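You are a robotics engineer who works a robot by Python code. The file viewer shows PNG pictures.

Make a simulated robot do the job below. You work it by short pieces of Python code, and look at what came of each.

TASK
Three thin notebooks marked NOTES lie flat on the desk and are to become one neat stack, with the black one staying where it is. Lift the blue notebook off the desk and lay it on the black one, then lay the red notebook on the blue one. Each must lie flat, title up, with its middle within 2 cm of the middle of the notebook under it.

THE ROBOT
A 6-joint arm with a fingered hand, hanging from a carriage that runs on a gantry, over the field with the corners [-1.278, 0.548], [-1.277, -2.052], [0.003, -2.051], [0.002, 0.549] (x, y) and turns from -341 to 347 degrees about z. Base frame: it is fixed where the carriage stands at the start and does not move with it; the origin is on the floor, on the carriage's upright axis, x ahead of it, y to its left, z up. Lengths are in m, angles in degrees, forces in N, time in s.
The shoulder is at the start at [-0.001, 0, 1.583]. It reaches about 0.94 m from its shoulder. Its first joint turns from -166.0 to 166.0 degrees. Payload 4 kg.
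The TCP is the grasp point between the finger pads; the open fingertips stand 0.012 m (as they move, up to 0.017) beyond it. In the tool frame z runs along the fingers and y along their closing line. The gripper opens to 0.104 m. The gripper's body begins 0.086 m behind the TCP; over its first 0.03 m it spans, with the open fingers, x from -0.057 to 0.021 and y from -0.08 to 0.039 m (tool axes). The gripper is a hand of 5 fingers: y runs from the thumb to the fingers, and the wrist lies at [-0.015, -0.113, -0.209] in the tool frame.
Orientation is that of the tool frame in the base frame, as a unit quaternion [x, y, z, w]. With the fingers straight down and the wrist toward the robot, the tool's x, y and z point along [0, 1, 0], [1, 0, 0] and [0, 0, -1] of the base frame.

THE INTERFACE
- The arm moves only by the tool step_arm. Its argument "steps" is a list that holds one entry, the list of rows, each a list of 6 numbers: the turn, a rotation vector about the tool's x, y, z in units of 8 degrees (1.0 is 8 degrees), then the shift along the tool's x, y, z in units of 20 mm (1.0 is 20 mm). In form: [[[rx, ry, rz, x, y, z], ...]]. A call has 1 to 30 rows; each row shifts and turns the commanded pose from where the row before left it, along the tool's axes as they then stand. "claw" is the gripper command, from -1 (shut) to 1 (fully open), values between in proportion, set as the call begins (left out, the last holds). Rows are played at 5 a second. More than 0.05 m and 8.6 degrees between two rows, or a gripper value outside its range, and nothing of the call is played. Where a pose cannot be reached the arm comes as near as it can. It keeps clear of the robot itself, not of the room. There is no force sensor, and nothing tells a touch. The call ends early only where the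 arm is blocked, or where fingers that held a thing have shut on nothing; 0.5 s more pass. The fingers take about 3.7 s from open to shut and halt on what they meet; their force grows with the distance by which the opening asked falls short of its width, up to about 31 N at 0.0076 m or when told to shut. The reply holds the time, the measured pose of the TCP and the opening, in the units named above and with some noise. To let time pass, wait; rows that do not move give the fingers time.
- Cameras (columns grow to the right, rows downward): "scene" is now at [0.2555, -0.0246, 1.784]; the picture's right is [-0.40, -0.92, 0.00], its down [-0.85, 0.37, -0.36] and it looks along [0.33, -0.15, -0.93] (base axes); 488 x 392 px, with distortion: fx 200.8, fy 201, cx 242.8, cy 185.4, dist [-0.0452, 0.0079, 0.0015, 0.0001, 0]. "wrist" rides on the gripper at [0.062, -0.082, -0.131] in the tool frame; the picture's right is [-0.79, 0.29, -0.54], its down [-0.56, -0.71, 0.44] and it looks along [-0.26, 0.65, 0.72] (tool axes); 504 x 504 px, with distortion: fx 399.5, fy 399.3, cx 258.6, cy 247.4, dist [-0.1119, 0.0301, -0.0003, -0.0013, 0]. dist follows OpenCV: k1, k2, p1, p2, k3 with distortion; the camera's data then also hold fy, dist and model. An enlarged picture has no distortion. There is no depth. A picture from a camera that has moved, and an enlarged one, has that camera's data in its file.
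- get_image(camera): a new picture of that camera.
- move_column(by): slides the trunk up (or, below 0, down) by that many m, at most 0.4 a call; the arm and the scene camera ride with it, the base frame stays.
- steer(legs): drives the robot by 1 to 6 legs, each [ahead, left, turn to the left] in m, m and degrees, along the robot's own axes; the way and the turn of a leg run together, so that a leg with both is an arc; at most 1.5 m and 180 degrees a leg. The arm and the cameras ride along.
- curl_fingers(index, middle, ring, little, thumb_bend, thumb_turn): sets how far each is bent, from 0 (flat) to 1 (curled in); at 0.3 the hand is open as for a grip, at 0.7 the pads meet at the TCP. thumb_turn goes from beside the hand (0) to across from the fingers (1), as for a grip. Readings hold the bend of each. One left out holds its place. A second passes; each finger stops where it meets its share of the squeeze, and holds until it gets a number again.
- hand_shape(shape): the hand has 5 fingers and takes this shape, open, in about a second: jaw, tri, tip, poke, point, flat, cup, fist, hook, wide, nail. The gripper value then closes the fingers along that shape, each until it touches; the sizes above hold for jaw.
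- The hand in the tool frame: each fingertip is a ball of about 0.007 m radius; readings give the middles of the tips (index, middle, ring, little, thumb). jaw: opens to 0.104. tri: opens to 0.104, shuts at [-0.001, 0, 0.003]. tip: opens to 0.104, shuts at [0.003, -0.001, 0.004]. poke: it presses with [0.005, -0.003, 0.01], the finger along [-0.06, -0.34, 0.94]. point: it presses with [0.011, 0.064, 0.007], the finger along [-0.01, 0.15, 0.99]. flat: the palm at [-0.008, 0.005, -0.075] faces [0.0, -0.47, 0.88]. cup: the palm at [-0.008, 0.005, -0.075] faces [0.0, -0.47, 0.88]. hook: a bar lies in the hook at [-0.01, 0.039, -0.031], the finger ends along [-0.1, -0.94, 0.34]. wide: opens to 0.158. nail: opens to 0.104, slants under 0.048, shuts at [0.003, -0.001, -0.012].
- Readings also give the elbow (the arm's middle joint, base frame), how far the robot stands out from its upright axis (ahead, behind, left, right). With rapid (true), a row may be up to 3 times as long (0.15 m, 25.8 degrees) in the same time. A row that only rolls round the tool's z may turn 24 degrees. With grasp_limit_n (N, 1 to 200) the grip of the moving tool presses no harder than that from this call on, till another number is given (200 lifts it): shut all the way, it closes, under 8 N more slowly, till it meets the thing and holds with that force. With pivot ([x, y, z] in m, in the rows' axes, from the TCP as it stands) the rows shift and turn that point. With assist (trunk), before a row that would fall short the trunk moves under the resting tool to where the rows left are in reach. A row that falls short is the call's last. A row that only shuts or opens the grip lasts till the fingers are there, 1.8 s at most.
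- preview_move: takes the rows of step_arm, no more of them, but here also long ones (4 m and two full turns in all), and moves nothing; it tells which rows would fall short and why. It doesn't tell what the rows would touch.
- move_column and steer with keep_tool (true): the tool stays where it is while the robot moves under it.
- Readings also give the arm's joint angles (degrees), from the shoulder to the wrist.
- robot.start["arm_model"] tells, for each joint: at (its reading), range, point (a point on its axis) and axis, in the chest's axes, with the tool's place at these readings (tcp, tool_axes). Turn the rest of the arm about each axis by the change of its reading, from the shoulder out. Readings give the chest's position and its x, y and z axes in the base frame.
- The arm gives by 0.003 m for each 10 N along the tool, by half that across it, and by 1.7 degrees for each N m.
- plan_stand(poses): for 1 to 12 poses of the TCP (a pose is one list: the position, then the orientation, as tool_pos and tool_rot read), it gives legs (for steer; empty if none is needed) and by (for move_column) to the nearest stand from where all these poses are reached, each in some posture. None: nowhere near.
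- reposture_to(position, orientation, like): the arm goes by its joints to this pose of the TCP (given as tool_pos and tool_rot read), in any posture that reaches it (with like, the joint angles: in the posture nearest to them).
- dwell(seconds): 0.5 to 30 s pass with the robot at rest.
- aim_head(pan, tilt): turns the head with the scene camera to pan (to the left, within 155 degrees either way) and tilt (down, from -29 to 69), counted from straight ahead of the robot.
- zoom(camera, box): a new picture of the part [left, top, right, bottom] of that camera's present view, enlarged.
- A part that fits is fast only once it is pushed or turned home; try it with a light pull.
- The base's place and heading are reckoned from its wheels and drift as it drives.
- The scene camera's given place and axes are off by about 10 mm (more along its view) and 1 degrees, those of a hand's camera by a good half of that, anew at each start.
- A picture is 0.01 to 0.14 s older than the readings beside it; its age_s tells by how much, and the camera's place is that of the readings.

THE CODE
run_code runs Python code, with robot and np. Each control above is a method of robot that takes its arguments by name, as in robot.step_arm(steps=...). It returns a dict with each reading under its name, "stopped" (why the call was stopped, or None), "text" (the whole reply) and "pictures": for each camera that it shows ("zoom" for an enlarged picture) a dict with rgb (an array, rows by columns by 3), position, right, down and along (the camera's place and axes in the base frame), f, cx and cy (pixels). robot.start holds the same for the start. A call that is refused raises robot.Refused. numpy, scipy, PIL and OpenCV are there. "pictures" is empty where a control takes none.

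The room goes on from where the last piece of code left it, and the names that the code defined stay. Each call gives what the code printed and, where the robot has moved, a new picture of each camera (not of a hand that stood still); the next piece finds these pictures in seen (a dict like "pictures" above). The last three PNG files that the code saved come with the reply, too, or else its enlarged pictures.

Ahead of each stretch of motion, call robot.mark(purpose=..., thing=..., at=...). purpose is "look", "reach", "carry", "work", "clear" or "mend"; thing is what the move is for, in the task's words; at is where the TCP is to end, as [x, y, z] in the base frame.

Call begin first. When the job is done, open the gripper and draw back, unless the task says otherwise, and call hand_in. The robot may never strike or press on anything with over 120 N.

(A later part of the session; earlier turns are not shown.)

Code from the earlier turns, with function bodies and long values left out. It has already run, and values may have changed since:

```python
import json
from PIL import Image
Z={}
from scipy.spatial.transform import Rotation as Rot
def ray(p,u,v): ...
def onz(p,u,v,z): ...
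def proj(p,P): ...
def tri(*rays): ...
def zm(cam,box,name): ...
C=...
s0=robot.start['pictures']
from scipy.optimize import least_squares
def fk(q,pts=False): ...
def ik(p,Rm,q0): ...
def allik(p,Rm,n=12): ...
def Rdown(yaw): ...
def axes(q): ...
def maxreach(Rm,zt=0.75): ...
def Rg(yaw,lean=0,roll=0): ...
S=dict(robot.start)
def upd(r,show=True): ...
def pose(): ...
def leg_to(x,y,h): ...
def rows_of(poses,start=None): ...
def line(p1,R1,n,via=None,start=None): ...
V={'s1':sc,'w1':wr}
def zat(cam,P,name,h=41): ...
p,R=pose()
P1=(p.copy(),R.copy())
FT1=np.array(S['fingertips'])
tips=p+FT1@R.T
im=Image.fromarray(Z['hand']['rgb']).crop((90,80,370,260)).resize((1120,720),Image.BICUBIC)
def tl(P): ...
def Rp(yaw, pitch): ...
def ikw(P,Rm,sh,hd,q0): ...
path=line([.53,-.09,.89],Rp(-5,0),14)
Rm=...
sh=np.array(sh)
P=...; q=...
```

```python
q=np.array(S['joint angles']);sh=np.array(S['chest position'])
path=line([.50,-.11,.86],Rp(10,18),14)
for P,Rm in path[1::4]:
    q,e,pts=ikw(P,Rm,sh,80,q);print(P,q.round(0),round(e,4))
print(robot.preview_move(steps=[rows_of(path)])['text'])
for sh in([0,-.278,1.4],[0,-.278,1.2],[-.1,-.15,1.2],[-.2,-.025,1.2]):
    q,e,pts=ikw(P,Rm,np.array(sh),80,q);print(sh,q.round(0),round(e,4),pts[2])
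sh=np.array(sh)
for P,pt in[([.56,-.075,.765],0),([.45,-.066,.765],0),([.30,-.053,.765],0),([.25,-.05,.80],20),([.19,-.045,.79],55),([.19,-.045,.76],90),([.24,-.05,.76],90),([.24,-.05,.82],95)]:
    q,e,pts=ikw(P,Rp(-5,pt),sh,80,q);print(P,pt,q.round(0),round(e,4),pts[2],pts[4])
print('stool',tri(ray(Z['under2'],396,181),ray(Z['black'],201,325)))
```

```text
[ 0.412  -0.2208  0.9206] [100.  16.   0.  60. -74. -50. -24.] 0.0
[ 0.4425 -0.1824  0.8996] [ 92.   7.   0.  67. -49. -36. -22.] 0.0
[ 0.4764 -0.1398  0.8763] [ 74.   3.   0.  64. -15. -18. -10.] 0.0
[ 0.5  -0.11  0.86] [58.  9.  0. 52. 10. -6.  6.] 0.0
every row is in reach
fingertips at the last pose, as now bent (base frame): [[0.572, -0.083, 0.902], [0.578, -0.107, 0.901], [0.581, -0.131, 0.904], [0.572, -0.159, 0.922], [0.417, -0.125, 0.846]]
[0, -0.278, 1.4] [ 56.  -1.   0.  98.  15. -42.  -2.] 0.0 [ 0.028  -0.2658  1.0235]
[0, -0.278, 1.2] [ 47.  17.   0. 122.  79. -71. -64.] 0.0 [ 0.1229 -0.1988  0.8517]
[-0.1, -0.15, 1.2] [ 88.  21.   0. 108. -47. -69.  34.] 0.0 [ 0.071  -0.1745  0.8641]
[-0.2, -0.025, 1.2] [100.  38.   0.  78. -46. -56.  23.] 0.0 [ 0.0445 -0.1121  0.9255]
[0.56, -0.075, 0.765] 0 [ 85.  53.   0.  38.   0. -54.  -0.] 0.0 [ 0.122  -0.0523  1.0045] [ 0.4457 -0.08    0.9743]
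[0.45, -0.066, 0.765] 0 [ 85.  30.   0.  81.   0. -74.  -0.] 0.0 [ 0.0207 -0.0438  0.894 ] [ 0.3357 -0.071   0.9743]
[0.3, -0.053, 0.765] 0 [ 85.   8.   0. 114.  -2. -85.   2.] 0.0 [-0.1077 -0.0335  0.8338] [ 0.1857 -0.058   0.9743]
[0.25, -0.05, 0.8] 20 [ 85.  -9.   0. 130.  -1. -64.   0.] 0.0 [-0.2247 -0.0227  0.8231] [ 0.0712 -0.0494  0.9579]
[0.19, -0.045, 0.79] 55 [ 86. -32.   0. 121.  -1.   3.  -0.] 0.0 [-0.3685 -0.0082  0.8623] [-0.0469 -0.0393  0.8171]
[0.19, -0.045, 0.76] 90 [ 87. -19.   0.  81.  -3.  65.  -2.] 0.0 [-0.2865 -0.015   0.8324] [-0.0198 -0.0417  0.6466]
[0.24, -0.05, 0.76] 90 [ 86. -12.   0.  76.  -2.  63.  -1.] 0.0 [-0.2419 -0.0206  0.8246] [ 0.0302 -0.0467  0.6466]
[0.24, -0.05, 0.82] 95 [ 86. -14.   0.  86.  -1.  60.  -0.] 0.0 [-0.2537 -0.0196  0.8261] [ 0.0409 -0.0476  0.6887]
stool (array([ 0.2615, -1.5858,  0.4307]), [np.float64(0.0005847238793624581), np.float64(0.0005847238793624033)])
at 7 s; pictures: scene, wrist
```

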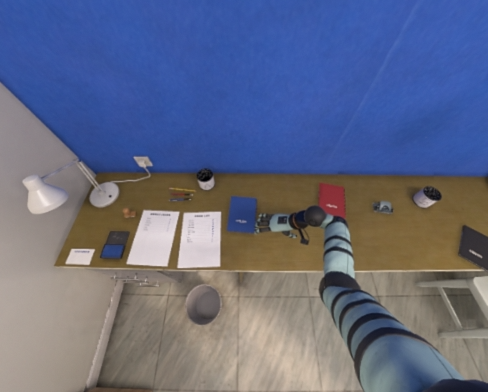

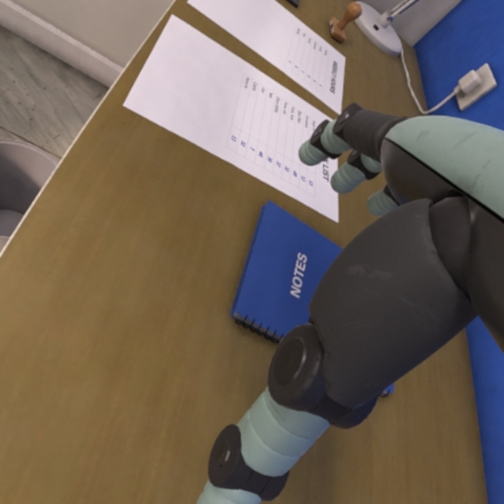

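```python
robot.mark(purpose='reach',thing='blue notebook',at=[0.56,-0.076,0.775])
path=line([.50,-.10,.86],Rp(16,16),12)
r=upd(robot.step_arm(steps=[rows_of(path)],claw=-0.24))
V['w2']=r['pictures']['wrist'];V['s2']=r['pictures']['scene']
r=upd(robot.move_column(by=1.22-S['chest position'][2],keep_tool=True))
if not r['stopped']:
    r=upd(robot.steer(legs=[leg_to(-0.19,-0.029,S['robot x, y, heading'][2])],keep_tool=True))
print(r['text'])
```

```text
{'stopped': None, 'time_s': 9.4, 'tool_pos': [0.5007, -0.1004, 0.8617], 'tool_rot': [0.596, 0.79, 0.111, 0.085], 'gripper_width': 0.0612, 'bend': [0.47, 0.47, 0.47, 0.47, 0.46, 1.0], 'joint angles': [60.7, 9.3, 0.0, 52.2, 2.9, -8.4, 1.5], 'robot x, y, heading': [-0.0003, -0.281, 80.0], 'chest position': [-0.0017, -0.278, 1.5819]}
Traceback (most recent call last):
  File "code14", line 5, in <module>
    V['w2']=r['pictures']['wrist'];V['s2']=r['pictures']['scene']
            ~~~~~~~~~~~~~^^^^^^^^^
KeyError: 'wrist'
at 9 s; pictures: scene, wrist
```

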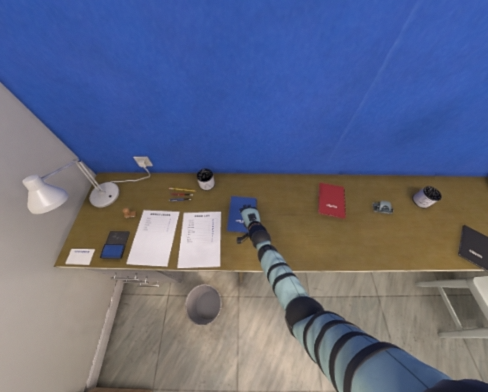

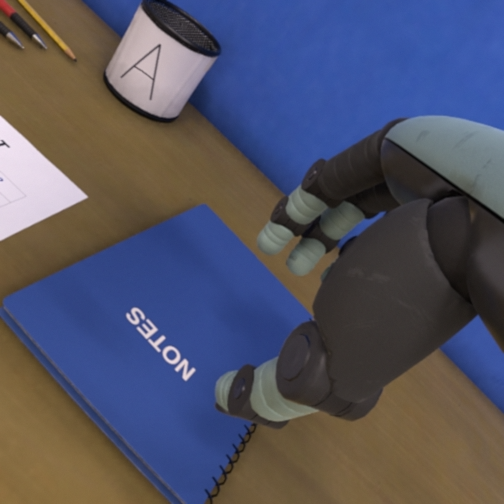

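```python
V['w2']=seen['wrist'];V['s2']=seen['scene'];P2=pose();FT2=np.array(S['fingertips']);print(FT2)
zm('wrist',[0,170,260,430],'w2a');zm('wrist',[200,200,420,420],'w2b')
r=upd(robot.move_column(by=1.22-S['chest position'][2],keep_tool=True))
if not r['stopped']:
    r=upd(robot.steer(legs=[leg_to(-0.19,-0.029,S['robot x, y, heading'][2])],keep_tool=True))
print(r['text'])
```

```text
[[ 0.0088  0.0373  0.0038]
 [-0.0099  0.0369  0.004 ]
 [-0.0288  0.0367 -0.0001]
 [-0.0509  0.0385 -0.0126]
 [-0.0001 -0.0377  0.0031]]
{'stopped': None, 'time_s': 15.2, 'tool_pos': [0.4999, -0.1, 0.8602], 'tool_rot': [0.595, 0.791, 0.111, 0.086], 'gripper_width': 0.0612, 'bend': [0.47, 0.47, 0.47, 0.47, 0.46, 1.0], 'joint angles': [55.0, 9.4, 0.0, 121.0, 30.4, -75.6, -24.4], 'robot x, y, heading': [-0.0003, -0.2809, 80.0], 'chest position': [0.0006, -0.2785, 1.2207]}
{'stopped': None, 'time_s': 16.4, 'tool_pos': [0.5001, -0.0997, 0.8599], 'tool_rot': [0.596, 0.791, 0.11, 0.085], 'gripper_width': 0.0612, 'bend': [0.47, 0.47, 0.47, 0.47, 0.46, 1.0], 'joint angles': [59.9, 8.9, 0.0, 120.5, 14.9, -76.0, -12.2], 'robot x, y, heading': [-0.0112, -0.2672, 80.1], 'chest position': [-0.0084, -0.2683, 1.2211]}
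time_s: 16.4
tool_pos: [0.5001, -0.0997, 0.8599]
tool_rot: [0.596, 0.791, 0.11, 0.085]
gripper_width: 0.0612
shape: wide
bend: [0.47, 0.47, 0.47, 0.47, 0.46, 1.0]
fingertips: [[0.0088, 0.0373, 0.0038], [-0.0099, 0.0369, 0.004], [-0.0288, 0.0367, -0.0001], [-0.0509, 0.0385, -0.0126], [-0.0001, -0.0377, 0.0031]]
joint angles: [59.9, 8.9, 0.0, 120.5, 14.9, -76.0, -12.2]
elbow: [0.0816, -0.237, 0.8562]
trunk travel left (down, up): [-0.171, 0.427]
robot x, y, heading: [-0.0112, -0.2672, 80.1]
stands out: [0.29, 0.097, 0.097, 0.533]
chest position: [-0.0084, -0.2683, 1.2211]
chest axes: [[0.1719, 0.9851, 0.0002], [-0.9851, 0.1719, 0.0002], [0.0002, -0.0002, 1.0]]
head pan, tilt: [-80.1, 57.9]
cut short: leg 1
at 16 s; pictures: scene, wrist, w2a.png, w2b.png
```

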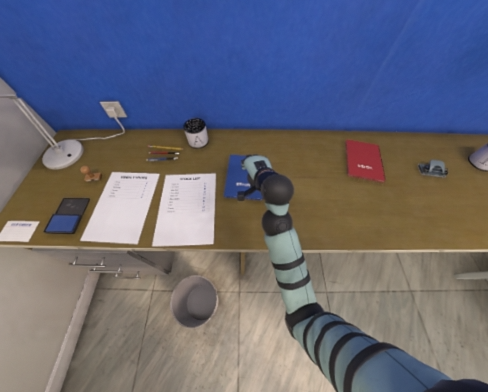

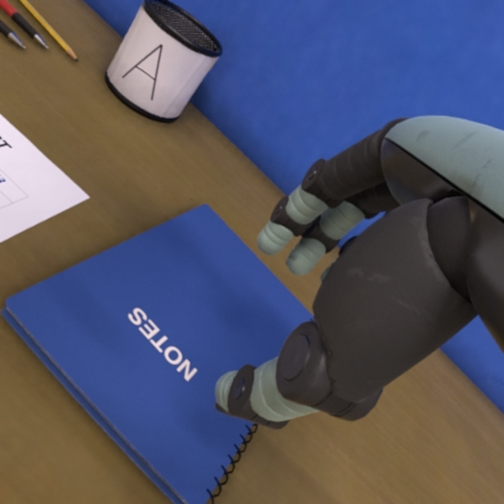

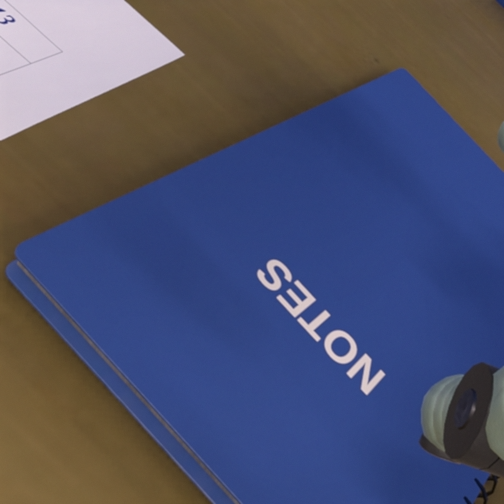

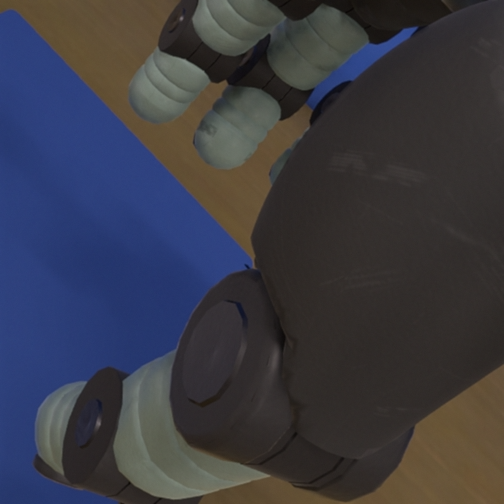

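```python
V['s3']=seen['scene'];V['w3']=seen['wrist']
zm('scene',[195,140,285,212],'blue3');zm('scene',[325,128,407,194],'red3');zm('scene',[135,165,245,255],'pap3')
q=np.array(S['joint angles']);P,Rm=pose();last=np.array([-.008,-.268])
for a in([-.15,-.275],[-.19,-.027]):
    for t in np.linspace(0,1,6)[1:]:
        s=last+(a-last)*t;q,e,pts=ikw(P,Rm,np.r_[s,1.22],80,q);print(s,q.round(0),round(e,4))
    last=np.array(a)
```

```text
[-0.0364 -0.2694] [ 63.  12.   0. 116.   2. -75.  -2.] 0.0
[-0.0648 -0.2708] [ 65.  16.   0. 110.  -3. -73.   2.] 0.0
[-0.0932 -0.2722] [ 67.  20.   0. 104.  -6. -71.   4.] 0.0
[-0.1216 -0.2736] [ 67.  24.   0.  98.  -7. -69.   4.] 0.0
[-0.15  -0.275] [ 68.  27.   0.  92.  -8. -66.   4.] 0.0
[-0.158  -0.2254] [ 76.  28.   0.  91. -23. -65.  14.] 0.0
[-0.166  -0.1758] [ 83.  30.   0.  89. -35. -63.  20.] 0.0
[-0.174  -0.1262] [ 90.  32.   0.  86. -44. -60.  24.] 0.0
[-0.182  -0.0766] [ 95.  35.   0.  81. -50. -57.  25.] 0.0
[-0.19  -0.027] [100.  38.   0.  75. -53. -54.  23.] 0.0
at 16 s; pictures: blue3.png, red3.png, pap3.png
```

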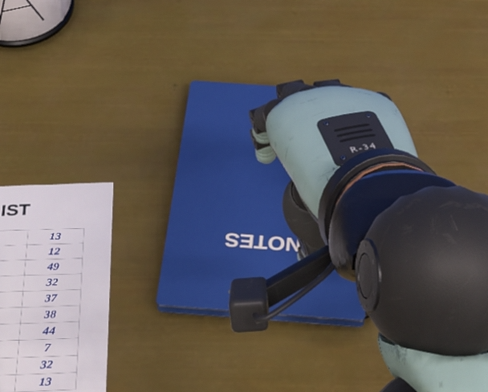

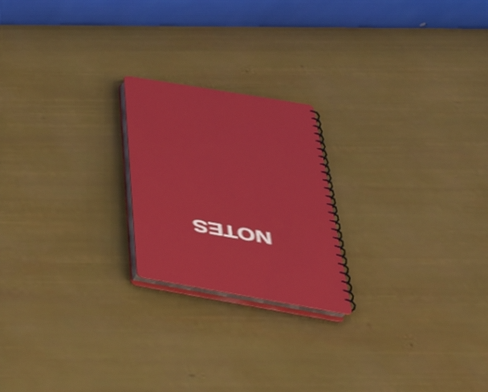

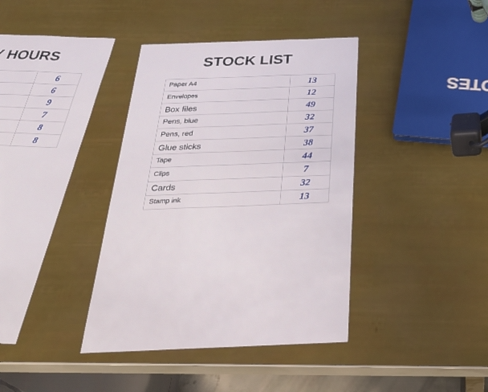

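```python
def legs_to(pts):
    x0,y0,h0=S['robot x, y, heading'];c,s=np.cos(np.radians(h0)),np.sin(np.radians(h0));o=[];l=np.array([x0,y0])
    for a in pts:
        d=np.array([[c,s],[-s,c]])@(np.array(a)-l);o.append([float(d[0]),float(d[1]),0]);l=np.array(a)
    return o
r=upd(robot.steer(legs=legs_to([[-.17,-.29],[-.19,-.029]]),keep_tool=True));print(r['text'][-60:])
def corr(p,c):
    B=np.stack([p['right'],p['down'],p['along']],1);B2=B@Rot.from_rotvec(c[3:6]).as_matrix()
    o=dict(p);o.update(position=np.array(p['position'])+B@c[:3],right=B2[:,0],down=B2[:,1],along=B2[:,2]);return o
def pj(p,P):
    if 'dist' in p: return proj(p,P)[0]
    d=np.array(P)-p['position'];w=d@p['along'];return np.array([p['cx']+p['f']*(d@p['right'])/w,p['cy']+p['f']*(d@p['down'])/w])
Z['w1']=V['w1']
OBS=dict(
 bNL=('t',[('wblue2',199,31),('w2a',11,250),('blue',190,321),('blue2',155,301),('blue3',157,305)]),
 bFL=('t',[('w2a',404,66),('blue',130,119),('blue2',181,101),('blue3',190,80)]),
 bNR=('t',[('wblue',238,43),('wblue2',95,384),('blue',343,271),('blue2',319,315)]),
 bFR=('t',[('blue',275,75),('blue2',331,113)]),
 N1=('t',[('wblue2',267,322),('w2a',368,395)]),N2=('t',[('wblue2',294,337),('w2a',385,375)]),
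 pFR=('d',[('wblue2',417,102),('w2a',185,55),('blue',108,231),('blue2',118,193),('blue3',113,182),('pap3',358,37)]),
 pNR=('d',[('pap3',348,342),('w1',123,105)]),pNL=('d',[('pap3',80,353),('w1',172,14.5)]),
 rFL=('t',[('wred',273,174),('red',113,118),('red3',124,76)]),rNL=('t',[('wred',127,368),('red',169,299),('red3',137,277)]),
 rFR=('t',[('red',253,95),('red3',313,106)]),rNR=('t',[('red',319,274),('red3',351,315)]))
tip1=P1[0]+FT1@P1[1].T;tip2=P2[0]+FT2@P2[1].T
FIX=[('wfi',98,237,tip1[0]),('wfi',217,340,tip1[1]),('wfi',347,430,tip1[2]),('hand',345,233,tip1[4]),('hand',113,209,tip1[0]),('hand',134,107,tip1[3])]
def camtool(p): # tool pose from nominal wrist camera pose
    B=np.stack([p['right'],p['down'],p['along']],1);w=robot.start['pictures']['wrist'];Rs=Rot.from_quat(robot.start['tool_rot']).as_matrix()
    Bt=Rs.T@np.stack([w['right'],w['down'],w['along']],1);ct=Rs.T@(w['position']-np.array(robot.start['tool_pos']))
    Rm=B@np.linalg.inv(Bt);return p['position']-Rm@ct,Rm
pp,RR=camtool(Z['w2b']);tip2=pp+FT2@RR.T
FIX+=[('w2b',158,93,tip2[0]),('w2b',222,140,tip2[1]),('w2b',80,430,tip2[4])]
names=list(OBS)
def res(x,v=False):
    cw,cs=x[:6],x[6:12];zz=dict(t=x[12],d=x[13]);o=[];cache={}
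    def cam(n):
        if n not in cache: cache[n]=corr(Z[n],cw if n[0]=='w' else cs)
        return cache[n]
    def add(n,u,w,P,s,tag):
        c=cam(n);sig=np.hypot(1.2,c['f']*s/((P-c['position'])@c['along']));e=(pj(c,P)-[u,w]);o.extend(e/sig)
        if v:print(tag,n,e.round(1),round(sig,1))
    for i,k in enumerate(names):
        P=np.r_[x[14+2*i:16+2*i],zz[OBS[k][0]]]
        for n,u,w in OBS[k][1]:add(n,u,w,P,.001,k)
    for n,u,w,P in FIX:add(n,u,w,P,.001,'tip')
    return np.r_[o,cw[:3]/.005,cw[3:]/.01,cs[:3]/.01,cs[3:]/.017]
x0=np.r_[np.zeros(12),.765,.755,np.concatenate([onz(Z[OBS[k][1][0][0]],*OBS[k][1][0][1:],.76)[:2] for k in names])]
sol=least_squares(res,x0,loss='soft_l1');X=sol.x;res(X,True)
cov=np.linalg.inv(sol.jac.T@sol.jac)
CW,CS=X[:6],X[6:12];print(CW,CS,X[12:14],np.sqrt(np.diag(cov))[:14]);PTS={k:X[14+2*i:16+2*i] for i,k in enumerate(names)};print(PTS)
for a,b in[('bNL','bFL'),('bNL','bNR'),('pFR','pNR'),('pNR','pNL'),('rNL','rFL'),('rNL','rNR')]:print(a,b,np.linalg.norm(PTS[a]-PTS[b]))
```

```text
{'stopped': None, 'time_s': 25.6, 'tool_pos': [0.5001, -0.1031, 0.8604], 'tool_rot': [0.597, 0.79, 0.11, 0.086], 'gripper_width': 0.0612, 'bend': [0.47, 0.47, 0.47, 0.47, 0.46, 1.0], 'joint angles': [100.0, 38.3, 0.0, 74.8, -52.3, -53.8, 22.6], 'robot x, y, heading': [-0.1891, -0.0339, 80.0], 'chest position': [-0.1919, -0.0343, 1.2209]}
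002], [-0.0003, -0.0001, 1.0]]
head pan, tilt: [-80.1, 57.9]
bNL wblue2 [ 1.  -0.4] 3.0
bNL w2a [1.1 0.9] 3.9
bNL blue [0.1 0.2] 1.6
bNL blue2 [-0.4  1.6] 1.6
bNL blue3 [-0.1 -0.8] 1.8
bFL w2a [-0.6  0.9] 2.3
bFL blue [-0.9  0.1] 1.6
bFL blue2 [-0.2 -0.4] 1.6
bFL blue3 [0.9 0.1] 1.7
bNR wblue [-0.1 -1.3] 4.1
bNR wblue2 [ 1.4 -0.1] 3.7
bNR blue [ 0.6 -0.7] 1.6
bNR blue2 [-0.1  1.7] 1.6
bFR blue [ 0.1 -0.1] 1.6
bFR blue2 [-0.1  0. ] 1.6
N1 wblue2 [ 2.  -0.1] 3.3
N1 w2a [-0.9  1.4] 3.3
N2 wblue2 [ 1.2 -0.3] 3.3
N2 w2a [-0.4  0.9] 3.2
pFR wblue2 [1. 0.] 2.7
pFR w2a [-1.3  0.5] 2.7
pFR blue [-0.1 -0.3] 1.6
pFR blue2 [ 0.2 -1. ] 1.6
pFR blue3 [0.1 0.6] 1.8
pFR pap3 [0.2 0.6] 1.6
pNR pap3 [-0.  0.] 1.7
pNR w1 [0. 0.] 1.6
pNL pap3 [0.3 0.1] 1.7
pNL w1 [ 0.4 -0.6] 1.4
rFL wred [-0.3 -0.3] 2.7
rFL red [-0.2 -0.1] 1.5
rFL red3 [0.5 0.2] 1.7
rNL wred [-2.   1.6] 3.2
rNL red [ 0.9 -0.1] 1.6
rNL red3 [-0.5 -1.2] 1.8
rFR red [-0.6  0.1] 1.5
rFR red3 [ 0.5 -0. ] 1.7
rNR red [-0.5  0.1] 1.6
rNR red3 [0.4 0. ] 1.8
tip wfi [-1.8  4.4] 7.2
tip wfi [2.5 4. ] 6.9
tip wfi [ 2.4 -1.6] 6.8
tip hand [-5.9 -1. ] 1.8
tip hand [-0.8 -0.5] 1.8
tip hand [3.  1.2] 1.8
tip w2b [-1.5 -3.7] 4.7
tip w2b [-2.4 -2.4] 4.6
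tip w2b [-2.  -3.5] 6.0
[-0.0017  0.006  -0.0078 -0.0071  0.002  -0.0066] [ 0.0076 -0.0012 -0.005   0.001  -0.0011 -0.0085] [0.7649 0.7531] [0.0007 0.0009 0.0011 0.0034 0.0022 0.0026 0.0027 0.0027 0.0026 0.0029
 0.0028 0.0028 0.0017 0.0021]
{'bNL': array([ 0.4763, -0.0045]), 'bFL': array([ 0.6851, -0.0201]), 'bNR': array([ 0.4646, -0.1527]), 'bFR': array([ 0.6726, -0.1694]), 'N1': array([ 0.5212, -0.1065]), 'N2': array([ 0.5322, -0.1072]), 'pFR': array([0.5906, 0.0371]), 'pNR': array([0.2941, 0.0216]), 'pNL': array([0.2835, 0.2318]), 'rFL': array([ 0.7871, -0.564 ]), 'rNL': array([ 0.5843, -0.5181]), 'rFR': array([ 0.7553, -0.7091]), 'rNR': array([ 0.5514, -0.6631])}
bNL bFL 0.2093815873624784
bNL bNR 0.1486893487064242
pFR pNR 0.29686526521795237
pNR pNL 0.2104336629875012
rNL rFL 0.20787611666274217
rNL rNR 0.1487012595644146
at 26 s; pictures: scene, wrist
```

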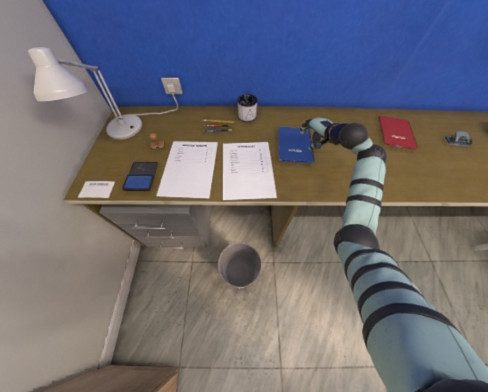

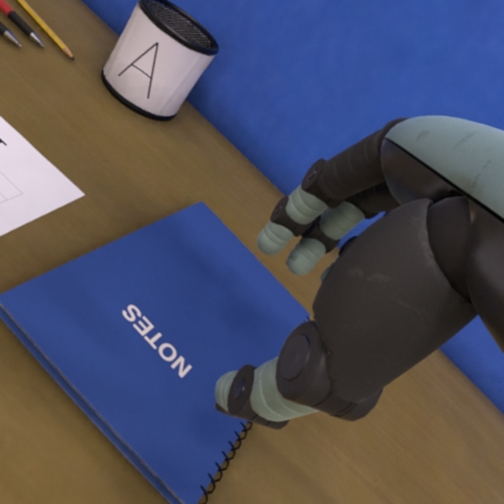

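```python
V['s4']=seen['scene'];V['w4']=seen['wrist']
ZD,ZT=.7538,.765
def cs(n): return corr(Z[n] if isinstance(n,str) else n,CS)
def cw(n): return corr(Z[n] if isinstance(n,str) else n,CW)
print(onz(cw(V['w4']),202,201.5,ZT),onz(cw(V['w4']),85,194,ZD))
for uv in[(0,82),(300,293),(503,432)]:print(onz(cw(s0['wrist']),*uv,ZD))
print(onz(cs('pap3'),100,362,ZD),onz(cs('pap3'),480,366,ZD),onz(cs('under2'),100,153,ZD),onz(cs('under2'),480,158,ZD))
print([onz(cs('black'),*q,ZT) for q in C['black']])
zm('scene',[240,175,340,255],'edge4');zm('scene',[255,110,345,182],'blue4');zm('scene',[368,170,488,266],'edge4b')
```

```text
[ 0.6826 -0.0212  0.765 ] [0.5902 0.0366 0.7538]
[ 0.2736 -0.1512  0.7538]
[ 0.2739 -0.5023  0.7538]
[ 0.2779 -0.8873  0.7538]
[0.2766 0.2143 0.7538] [ 0.2762 -0.0834  0.7538] [ 0.2732 -0.784   0.7538] [ 0.271  -1.4115  0.7538]
[array([ 0.5126, -1.3497,  0.765 ]), array([ 0.4239, -1.47  ,  0.765 ]), array([ 0.257 , -1.3443,  0.765 ]), array([ 0.3469, -1.2236,  0.765 ])]
at 26 s; pictures: edge4.png, blue4.png, edge4b.png
```

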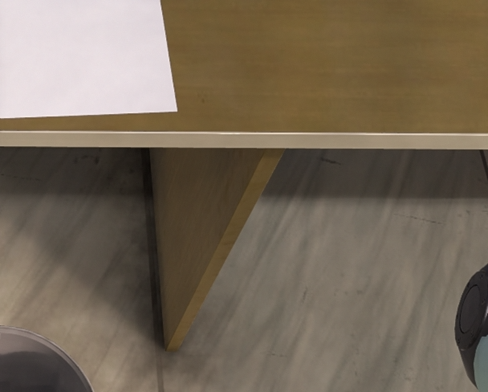

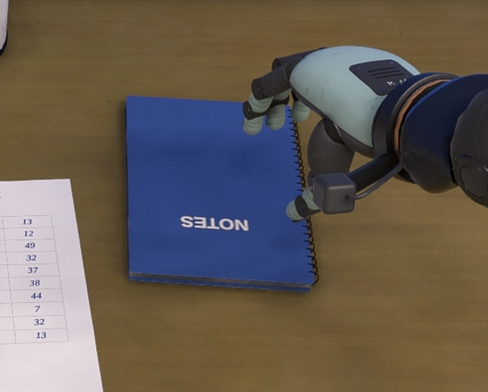

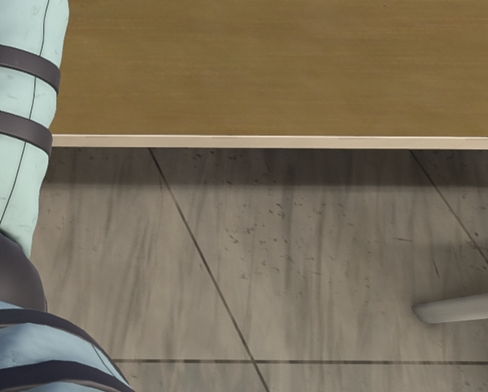

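```python
print(onz(cs('edge4'),250,132,ZD),onz(cs('edge4'),174,350,0),onz(cs('edge4b'),250,135,ZD),proj(cs('edge4'),onz(cs('edge4'),250,132,ZD)-[0,0,.025]))
def inplane(P,pitch,yaw=0):
    sh=np.array(S['chest position'])
    for i in range(40):
        w=np.array(P)+Rp(yaw,pitch)@[-.015,-.113,-.209]-sh;yaw+=.5*(np.degrees(np.arctan2(w[1],w[0]))-yaw)
    return yaw
def check(path,every=1):
    q=np.array(S['joint angles']);sh=np.array(S['chest position'])
    for i,(P,Rm) in enumerate(path):
        q,e,pts=ikw(P,Rm,sh,S['robot x, y, heading'][2],q)
        if i%every==0 or i==len(path)-1 or e>1e-3:print(i,P,q.round(0),round(e,4))
Pc=np.array([.56,-.074,.772]);yw=inplane(Pc,0);print(yw)
path=line(Pc+[0,0,.014],Rp(yw,0),9,via=[.555,-.078,.835])
path+=[(Pc+[0,0,d],Rp(yw,0)) for d in(.008,.004,.002,0)]
check(path,2)
r=upd(robot.step_arm(steps=[rows_of(path)]));print(r['fingertips'],r['text'][-60:])
zat('scene',Pc,'t1')
```

```text
[ 0.2754 -0.0347  0.7538] [ 0.3052 -0.0853  0.    ] [ 0.2757 -0.5953  0.7538] [[243.5959 146.041 ]]
-4.163891785795238
0 [ 0.5078 -0.0996  0.8566] [ 98.  39.   0.  73. -48. -55.  21.] 0.0
2 [ 0.5283 -0.0901  0.8433] [ 94.  41.   0.  68. -36. -58.  15.] 0.0
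4 [ 0.5464 -0.0814  0.8238] [ 90.  44.   0.  60. -20. -60.   8.] 0.0
6 [ 0.5567 -0.076   0.8024] [ 86.  47.   0.  51.  -7. -59.   2.] 0.0
8 [ 0.56  -0.074  0.786] [ 84.  50.   0.  44.   0. -57.   0.] 0.0
10 [ 0.56  -0.074  0.776] [ 84.  51.   0.  42.   0. -55.   0.] 0.0
12 [ 0.56  -0.074  0.772] [ 84.  51.   0.  41.   0. -54.   0.] 0.0
{'stopped': None, 'time_s': 28.4, 'tool_pos': [0.5601, -0.076, 0.7749], 'tool_rot': [0.733, 0.681, 0.001, -0.001], 'gripper_width': 0.061, 'bend': [0.47, 0.48, 0.47, 0.47, 0.46, 1.0], 'joint angles': [84.3, 50.8, 0.0, 40.7, -0.3, -54.5, 0.3], 'robot x, y, heading': [-0.1892, -0.0339, 80.0], 'chest position': [-0.192, -0.0344, 1.221]}
[[0.0088, 0.0373, 0.0038], [-0.0099, 0.0362, 0.0036], [-0.0288, 0.0367, -0.0001], [-0.0509, 0.0385, -0.0126], [-0.0001, -0.0377, 0.0031]] -0.0001], [-0.0001, 0.0, 1.0]]
head pan, tilt: [-80.1, 57.9]
at 28 s; pictures: scene, wrist, t1.png
```

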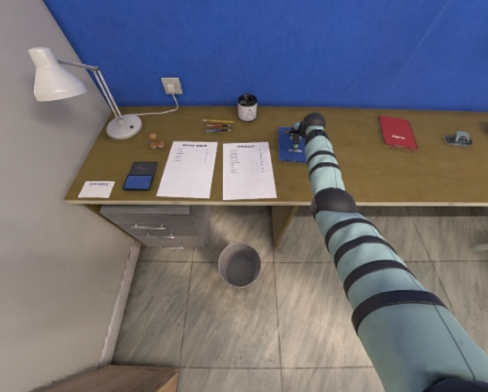

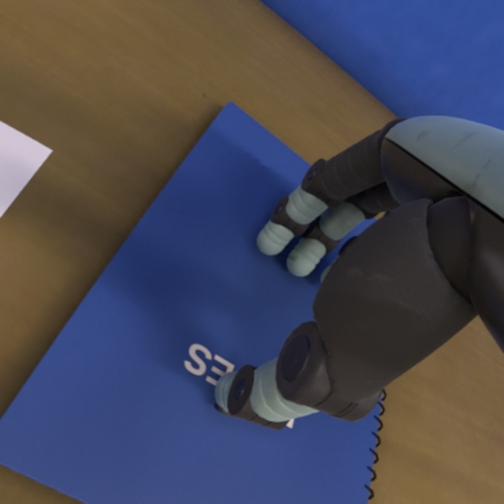

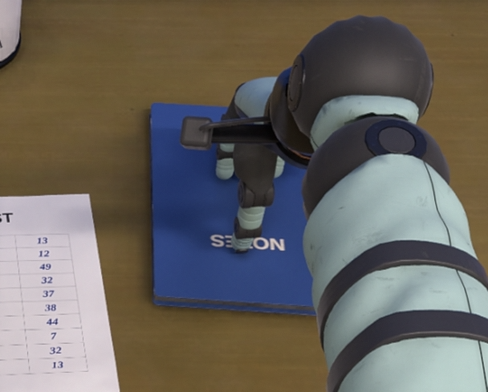

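```python
r=robot.get_image(camera='wrist');print(r['text']);print(camtool(r['pictures']['wrist']))
print(robot.preview_move(steps=[[[0,0,0,0,0,0]]])['text'])
zm('wrist',[190,190,430,430],'wt')
```

```text
taken
(array([ 0.5613, -0.0754,  0.7764]), array([[ 0.0742,  0.9972,  0.0012],
       [ 0.9973, -0.0743,  0.003 ],
       [ 0.0029,  0.0008, -1.    ]]))
every row is in reach
fingertips at the last pose, as now bent (base frame): [[0.598, -0.069, 0.769], [0.595, -0.087, 0.769], [0.595, -0.106, 0.772], [0.594, -0.128, 0.784], [0.522, -0.072, 0.77]]
at 28 s; pictures: scene, wrist, wt.png
```

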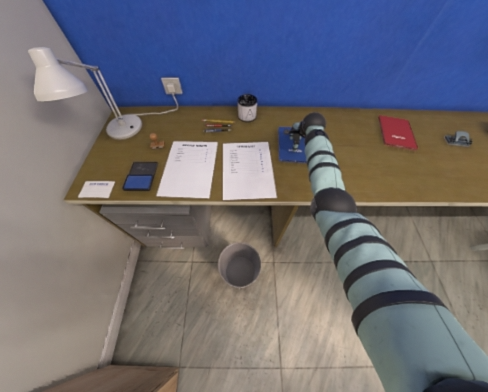

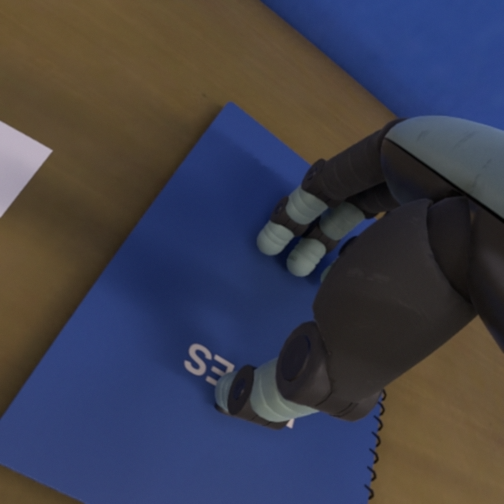

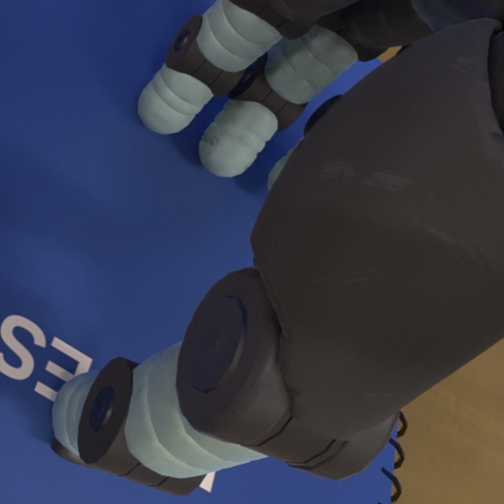

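```python
import re
def cmdpose(Rm=None):
    t=robot.preview_move(steps=[[[0,0,0,0,0,0]]])['text'];F=np.array(json.loads(t[t.index('[['):t.index(']]')+2]))
    Rm=pose()[1] if Rm is None else Rm
    return (F-np.array(S['fingertips'])@Rm.T).mean(0),Rm
CMD=cmdpose(Rp(yw,0));print(CMD[0])
def go(path,**kw):
    global CMD
    r=upd(robot.step_arm(steps=[rows_of(path,CMD)],**kw));CMD=path[-1]
    print('tips',r['fingertips'],r['text'].split('head pan')[-1],'| err',pose()[0]-CMD[0],np.degrees(Rot.from_matrix(CMD[1].T@pose()[1]).as_rotvec()).round(1));return r
Pe=np.array([.307,-.075,.7712]);ye=inplane(Pe,0);print(ye)
robot.mark(purpose='work',thing='blue notebook',at=Pe.tolist())
st=(np.r_[CMD[0][:2],.7712],CMD[1])
path=[st]+line(Pe,Rp(ye,0),18,start=st);check(path,4)
r=go(path)
zat('scene',[.33,-.087,.765],'t2',55)
```

```text
[ 0.5598 -0.0747  0.7724]
-6.368397025265439
0 [ 0.5598 -0.0747  0.7712] [ 84.  51.   0.  40.  -0. -54.   0.] 0.0
4 [ 0.5158 -0.0747  0.7712] [ 84.  40.   0.  61.   0. -64.  -0.] 0.0
8 [ 0.4509 -0.0748  0.7712] [ 85.  28.   0.  81.   1. -72.  -0.] 0.0
12 [ 0.3819 -0.0749  0.7712] [ 85.  18.   0.  97.   1. -78.  -1.] 0.0
16 [ 0.3254 -0.075   0.7712] [ 86.  10.   0. 109.   2. -82.  -2.] 0.0
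18 [ 0.307  -0.075   0.7712] [ 86.   8.   0. 112.   0. -83.  -0.] 0.0
{'stopped': None, 'time_s': 32.6, 'tool_pos': [0.3079, -0.0745, 0.7716], 'tool_rot': [0.745, 0.667, 0.0, 0.002], 'gripper_width': 0.061, 'bend': [0.47, 0.47, 0.47, 0.47, 0.46, 1.0], 'joint angles': [85.6, 7.5, 0.0, 111.9, 3.4, -82.2, -2.9], 'robot x, y, heading': [-0.1892, -0.0339, 80.0], 'chest position': [-0.1924, -0.0343, 1.2209]}
tips [[0.0088, 0.0373, 0.0038], [-0.0106, 0.0372, 0.0042], [-0.0288, 0.0367, -0.0001], [-0.0509, 0.0385, -0.0126], [-0.0001, -0.0377, 0.0031]] , tilt: [-80.1, 57.9] | err [0.0009 0.0005 0.0004] [-0.2 -0.2 -0. ]
at 33 s; pictures: scene, wrist, t2.png
```

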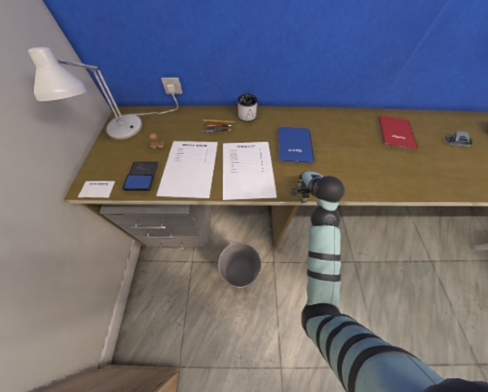

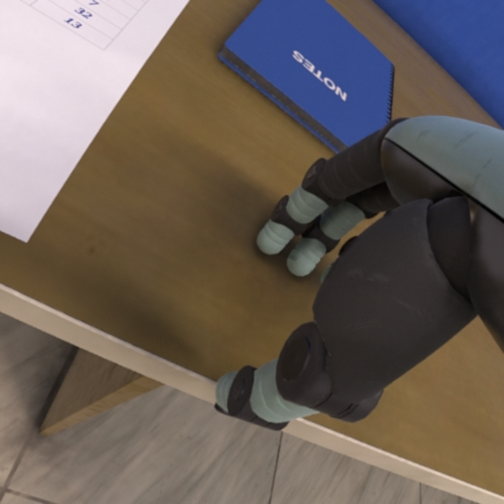

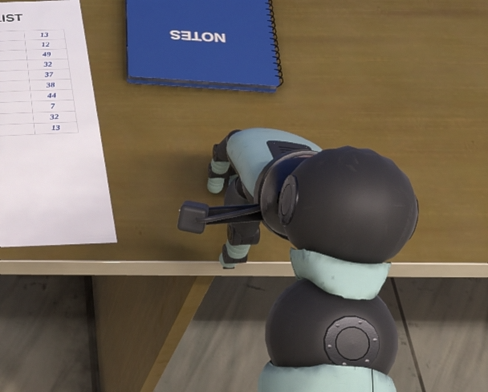

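```python
print(onz(cs('t2'),127,77,ZT),onz(cs('t2'),279,87,ZT))
robot.mark(purpose='mend',thing='blue notebook',at=[.66,-.074,.766])
path=line([.57,-.074,.797],Rp(-4.3,0),10,via=[.36,-.075,.825]);check(path,3)
r=go(path)
old=np.array(S['robot x, y, heading'][:2])
r=upd(robot.steer(legs=legs_to([[-.098,-.033]])))
r=upd(robot.curl_fingers(thumb_bend=0.0));print(r['fingertips'])
CMD=cmdpose(CMD[1]);print(CMD[0])
zat('scene',[.6,-.087,.765],'t3',45)
```

```text
[ 0.4744 -0.0019  0.765 ] [ 0.4629 -0.1508  0.765 ]
0 [ 0.3152 -0.0746  0.7781] [ 89.   9.   0. 111. -13. -83.  11.] 0.0005
3 [ 0.3694 -0.0747  0.8002] [ 83.  18.   0. 103.  13. -84. -11.] 0.0
6 [ 0.4722 -0.0744  0.806 ] [ 85.  33.   0.  79.   1. -75.  -0.] 0.0
9 [ 0.57  -0.074  0.797] [ 84.  53.   0.  40.   0. -56.  -0.] 0.0
{'stopped': None, 'time_s': 35.1, 'tool_pos': [0.569, -0.0739, 0.7967], 'tool_rot': [0.733, 0.681, 0.0, 0.0], 'gripper_width': 0.061, 'bend': [0.47, 0.47, 0.47, 0.47, 0.46, 1.0], 'joint angles': [84.0, 53.0, 0.0, 40.3, 0.0, -56.1, 0.0], 'robot x, y, heading': [-0.1892, -0.0339, 80.0], 'chest position': [-0.1922, -0.0344, 1.2209]}
tips [[0.0088, 0.0373, 0.0038], [-0.0106, 0.0372, 0.0042], [-0.0288, 0.0367, -0.0001], [-0.0509, 0.0385, -0.0126], [-0.0001, -0.0377, 0.0031]] , tilt: [-80.1, 57.9] | err [-0.001   0.0001 -0.0003] [-0.   0.  -0.1]
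{'stopped': None, 'time_s': 36.5, 'tool_pos': [0.661, -0.0717, 0.7977], 'tool_rot': [0.732, 0.681, 0.001, 0.001], 'gripper_width': 0.061, 'bend': [0.47, 0.47, 0.47, 0.47, 0.46, 1.0], 'joint angles': [84.0, 53.0, 0.0, 40.2, 0.1, -56.0, 0.0], 'robot x, y, heading': [-0.1015, -0.0341, 80.0], 'chest position': [-0.1005, -0.0334, 1.2215]}
{'stopped': None, 'time_s': 37.4, 'tool_pos': [0.6608, -0.0716, 0.7973], 'tool_rot': [0.732, 0.681, 0.001, 0.001], 'gripper_width': 0.1003, 'bend': [0.47, 0.47, 0.47, 0.47, 0.0, 0.99], 'joint angles': [84.0, 53.0, 0.0, 40.2, 0.1, -56.0, 0.0], 'robot x, y, heading': [-0.1012, -0.0341, 80.0], 'chest position': [-0.1004, -0.0334, 1.2215]}
[[0.0088, 0.0373, 0.0038], [-0.0106, 0.0372, 0.0042], [-0.0288, 0.0367, -0.0001], [-0.0509, 0.0385, -0.0126], [-0.0055, -0.0769, -0.0071]]
[ 0.6602 -0.072   0.7968]
at 37 s; pictures: scene, wrist, t3.png
```

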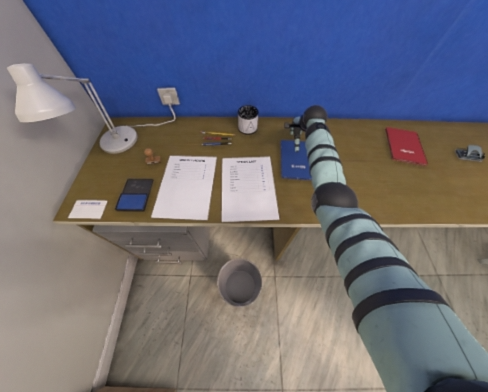

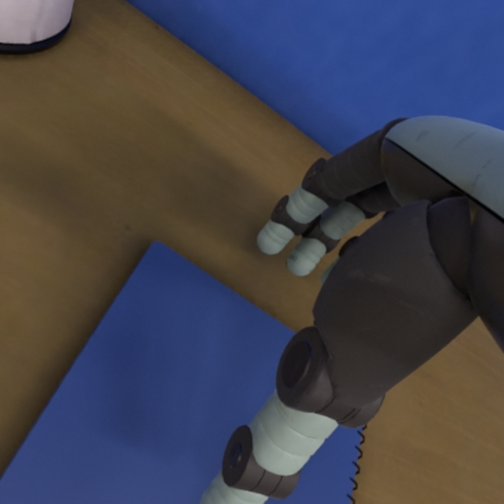

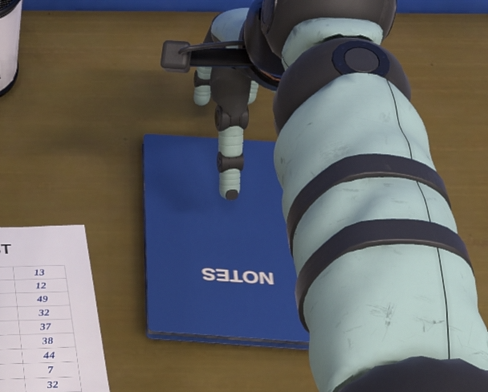

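```python
w=cw(seen['wrist']);a,b=onz(w,155,240,ZT),onz(w,293,329,ZT);print(a,b,onz(cs('t3'),145,134,ZT),onz(cs('t3'),148,332,ZT))
Pc=np.array([.654,-.0735,.7680]);yw=inplane(Pc,-3);print(yw)
Pm=np.array([.54,-.0735,.7680]);print(inplane(Pm,-3))
robot.mark(purpose='work',thing='blue notebook',at=[.394,-.0735,.768])
path=line(Pc,Rp(-4.2,-3),5);path+=line(Pm,Rp(-4.6,-3),10,start=path[-1]);check(path,4)
print(Pc+np.array(S['fingertips'])@Rp(-4.2,-3).T)
r=go(path)
zat('scene',[.47,-.087,.765],'t4',45)
```

```text
[ 0.6837 -0.0196  0.765 ] [ 0.679  -0.1072  0.765 ] [ 0.6838 -0.0206  0.765 ] [ 0.4744 -0.0029  0.765 ]
-4.180384501406256
-4.922548184780514
0 [ 0.6598 -0.0719  0.7928] [ 84.  53.   0.  39.   0. -56.  -0.] 0.0
4 [ 0.654  -0.0735  0.768 ] [ 84.  56.   0.  30.   0. -52.   0.] 0.0
8 [ 0.6111 -0.0735  0.768 ] [ 84.  43.   0.  55.  -0. -64.   0.] 0.0
12 [ 0.5573 -0.0735  0.768 ] [ 85.  33.   0.  74.  -1. -73.   0.] 0.0
14 [ 0.54   -0.0735  0.768 ] [ 85.  30.   0.  79.  -1. -75.   1.] 0.0
[[ 0.6916 -0.0674  0.7623]
 [ 0.6901 -0.0868  0.7619]
 [ 0.6884 -0.1049  0.7662]
 [ 0.6893 -0.1271  0.7786]
 [ 0.5774 -0.0734  0.7791]]
{'stopped': None, 'time_s': 40.9, 'tool_pos': [0.5414, -0.0737, 0.7706], 'tool_rot': [0.732, 0.681, -0.017, -0.015], 'gripper_width': 0.1013, 'bend': [0.47, 0.47, 0.47, 0.47, 0.0, 0.99], 'joint angles': [85.3, 30.0, 0.0, 78.7, -2.1, -74.3, 0.8], 'robot x, y, heading': [-0.1012, -0.0341, 80.0], 'chest position': [-0.1003, -0.0334, 1.2215]}
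tips [[0.0088, 0.0373, 0.0038], [-0.0099, 0.0378, 0.004], [-0.0288, 0.0367, -0.0001], [-0.0509, 0.0385, -0.0126], [-0.0051, -0.0777, -0.0084]] , tilt: [-80.1, 57.9] | err [ 0.0014 -0.0002  0.0026] [-0.4 -0.3 -0.5]
at 41 s; pictures: scene, wrist, t4.png
```

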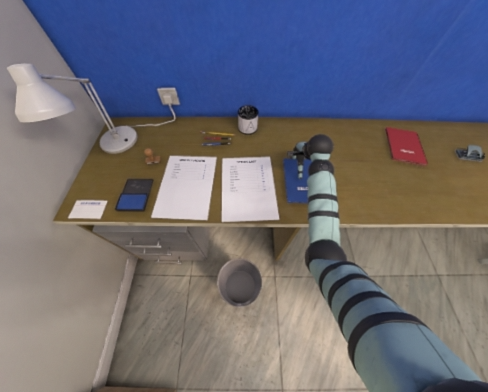

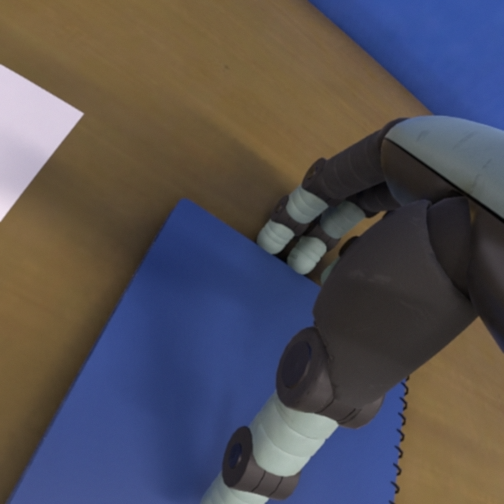

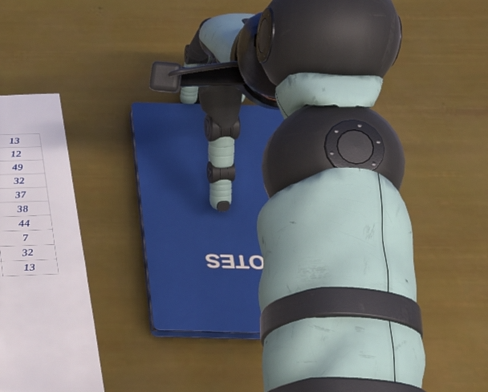

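```python
def ang(v):return np.degrees(np.arctan2(v[1],v[0]))
w=cw(seen['wrist']);a,b,c=onz(w,184,196,ZT),onz(w,318,284,ZT),onz(w,11,502,ZT);print(a,b,c,ang(a-c),ang(a-b)-90)
FL,NL=onz(cs('t4'),134,102,ZT),onz(cs('t4'),154,330,ZT);print(FL,NL,ang(FL-NL))
p,R=pose();print(p+np.array(S['fingertips'])@R.T)
zm('wrist',[225,190,345,310],'wt')
```

```text
[ 0.5719 -0.0218  0.765 ] [ 0.5706 -0.1011  0.765 ] [ 0.4469 -0.0181  0.765 ] -1.6740733416963793 -0.9477697573645258
[ 0.5721 -0.0218  0.765 ] [ 0.362  -0.0145  0.765 ] -1.9801729827067667
[[ 0.579  -0.0676  0.7651]
 [ 0.5782 -0.0863  0.7649]
 [ 0.5759 -0.1051  0.7692]
 [ 0.5767 -0.1272  0.7817]
 [ 0.464  -0.0732  0.7825]]
at 41 s; pictures: wt.png
```

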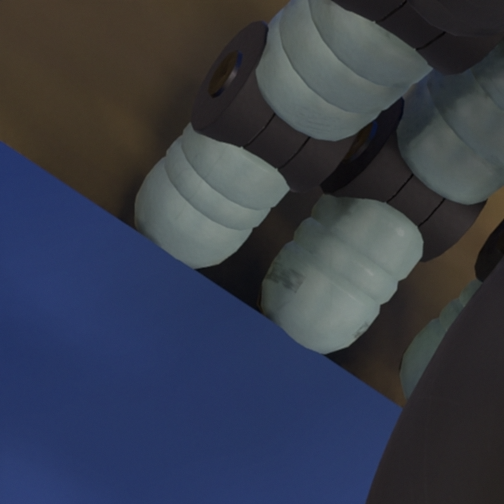

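```python
Pe=np.array([.396,-.084,.7662]);ye=inplane(Pe,-2);print(ye)
path=[(CMD[0]+[-.004,0,-.0015],CMD[1])]
path+=line(Pe-[0,0,.0006],Rp(-6.5,-2),12,start=path[-1]);check(path,2)
```

```text
-7.544462221942796
0 [ 0.536  -0.0735  0.7665] [ 85.  29.   0.  80.  -1. -75.   1.] 0.0
2 [ 0.5191 -0.0748  0.7664] [ 86.  27.   0.  84.  -2. -77.   1.] 0.0
4 [ 0.4945 -0.0766  0.7662] [ 86.  23.   0.  90.  -3. -79.   2.] 0.0
6 [ 0.466  -0.0788  0.7661] [ 87.  18.   0.  97.  -5. -81.   4.] 0.0
8 [ 0.4375 -0.0809  0.7659] [ 89.  15.   0. 102. -14. -82.  11.] 0.0
10 [ 0.4129 -0.0827  0.7657] [ 94.  13.   0. 106. -39. -83.  32.] 0.0
12 [ 0.396  -0.084   0.7656] [ 98.  14.   0. 107. -63. -83.  54.] 0.0
at 41 s; pictures: none, as the robot has not moved
```

```python
path=[(P,Rp(inplane(P,pt),pt)) for (P,_),pt in zip(path,np.linspace(-3,-2,len(path)))];check(path,3)
r=go(path)
zat('scene',[.32,-.1,.765],'t5',50)
```

```text
0 [ 0.536  -0.0735  0.7665] [ 85.  29.   0.  80.   0. -75.  -0.] 0.0
3 [ 0.5076 -0.0756  0.7663] [ 85.  25.   0.  87.   0. -77.  -0.] 0.0
6 [ 0.466  -0.0788  0.7661] [ 86.  18.   0.  97.   0. -81.  -0.] 0.0
9 [ 0.4244 -0.0819  0.7658] [ 87.  12.   0. 105.   0. -83.  -0.] 0.0
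12 [ 0.396  -0.084   0.7656] [ 88.   8.   0. 111.  -0. -84.   0.] 0.0
{'stopped': None, 'time_s': 43.8, 'tool_pos': [0.3965, -0.0843, 0.7652], 'tool_rot': [0.75, 0.661, -0.012, -0.011], 'gripper_width': 0.1012, 'bend': [0.47, 0.47, 0.46, 0.47, 0.0, 0.99], 'joint angles': [89.4, 8.5, 0.0, 110.4, -9.4, -83.7, 7.5], 'robot x, y, heading': [-0.1012, -0.0341, 80.0], 'chest position': [-0.1004, -0.0334, 1.2214]}
tips [[0.0088, 0.0373, 0.0038], [-0.0099, 0.0378, 0.004], [-0.0286, 0.0375, -0.0005], [-0.0509, 0.0385, -0.0126], [-0.0045, -0.0767, -0.008]] , tilt: [-80.1, 57.9] | err [ 0.0005 -0.0003 -0.0004] [-0.1 -0.2 -0.3]
at 44 s; pictures: scene, wrist, t5.png
```

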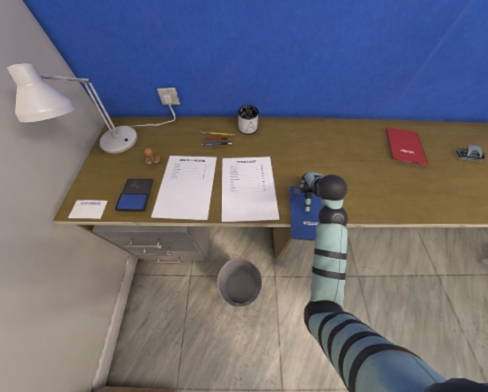

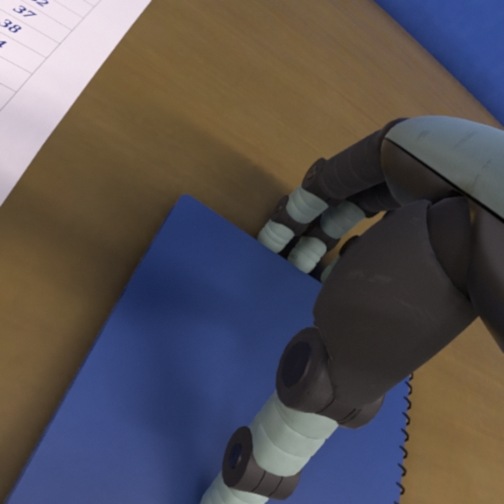

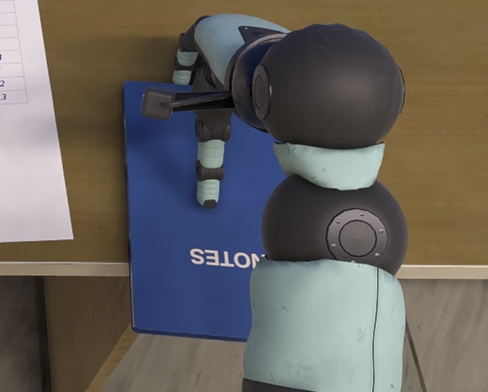

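```python
FL,NL=onz(cs('t5'),125,80,ZT),onz(cs('t5'),132,328,ZT);print(FL,NL,ang(FL-NL),np.linalg.norm(FL-NL))
w=cw(seen['wrist']);a,c=onz(w,185,193,ZT),onz(w,10,502,ZT);print(a,ang(a-c))
def uv_(yaw):
    u=np.array([np.cos(np.radians(yaw)),np.sin(np.radians(yaw)),0]);return u,np.array([-u[1],u[0],0])
yb=ang(FL-NL);u,v=uv_(yb);Cb=(FL+NL)/2-.074*v;G=Cb-u*(.105-.026)-v*.010;G[2]=.762;print(Cb,G)
robot.mark(purpose='reach',thing='blue notebook',at=G.tolist())
path=[(CMD[0]+d,Rp(inplane(CMD[0]+d,pt),pt)) for d,pt in[([.004,0,.002],-2),([.006,0,.012],-1),([.004,0,.028],1),([-.002,0,.044],4),([-.006,0,.052],6)]];check(path)
r=go(path)
st=G-.015*v-u*.47
r=upd(robot.steer(legs=legs_to([st[:2]])));CMD=cmdpose(CMD[1]);print(CMD[0])
```

```text
[ 0.431  -0.0319  0.765 ] [ 0.2218 -0.012   0.765 ] -5.429282644883011 0.21020421825192023
[ 0.4312 -0.0316  0.765 ] -4.871566802145041
[ 0.3194 -0.0956  0.765 ] [ 0.2398 -0.0981  0.762 ]
0 [ 0.4    -0.084   0.7676] [ 87.   9.   0. 110.  -0. -84.   0.] 0.0
1 [ 0.402  -0.084   0.7776] [ 87.   9.   0. 111.  -0. -85.   0.] 0.0
2 [ 0.4    -0.084   0.7936] [ 87.   9.   0. 114.  -0. -85.   0.] 0.0
3 [ 0.394  -0.084   0.8096] [ 88.   7.   0. 118.  -0. -84.   0.] 0.0
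4 [ 0.39   -0.084   0.8176] [ 88.   6.   0. 121.  -0. -84.   0.] 0.0
{'stopped': None, 'time_s': 45.3, 'tool_pos': [0.389, -0.0843, 0.8188], 'tool_rot': [0.75, 0.659, 0.035, 0.041], 'gripper_width': 0.1012, 'bend': [0.47, 0.47, 0.47, 0.47, 0.0, 0.99], 'joint angles': [86.1, 5.8, 0.0, 120.8, 8.6, -83.4, -7.6], 'robot x, y, heading': [-0.1012, -0.0341, 80.0], 'chest position': [-0.1002, -0.0334, 1.2214]}
tips [[0.0088, 0.0373, 0.0038], [-0.0096, 0.0375, 0.0049], [-0.0295, 0.0376, -0.0001], [-0.0509, 0.0385, -0.0126], [-0.0049, -0.0783, -0.0076]] , tilt: [-80.1, 57.9] | err [-0.001  -0.0003  0.0012] [-0.2 -0.1 -0.2]
{'stopped': None, 'time_s': 46.8, 'tool_pos': [0.2592, -0.1185, 0.818], 'tool_rot': [0.75, 0.659, 0.035, 0.04], 'gripper_width': 0.1012, 'bend': [0.47, 0.47, 0.47, 0.47, 0.0, 0.99], 'joint angles': [86.1, 5.8, 0.0, 120.8, 8.6, -83.4, -7.5], 'robot x, y, heading': [-0.2315, -0.0726, 80.2], 'chest position': [-0.2318, -0.0675, 1.2213]}
[ 0.2581 -0.1182  0.818 ]
at 47 s; pictures: scene, wrist
```

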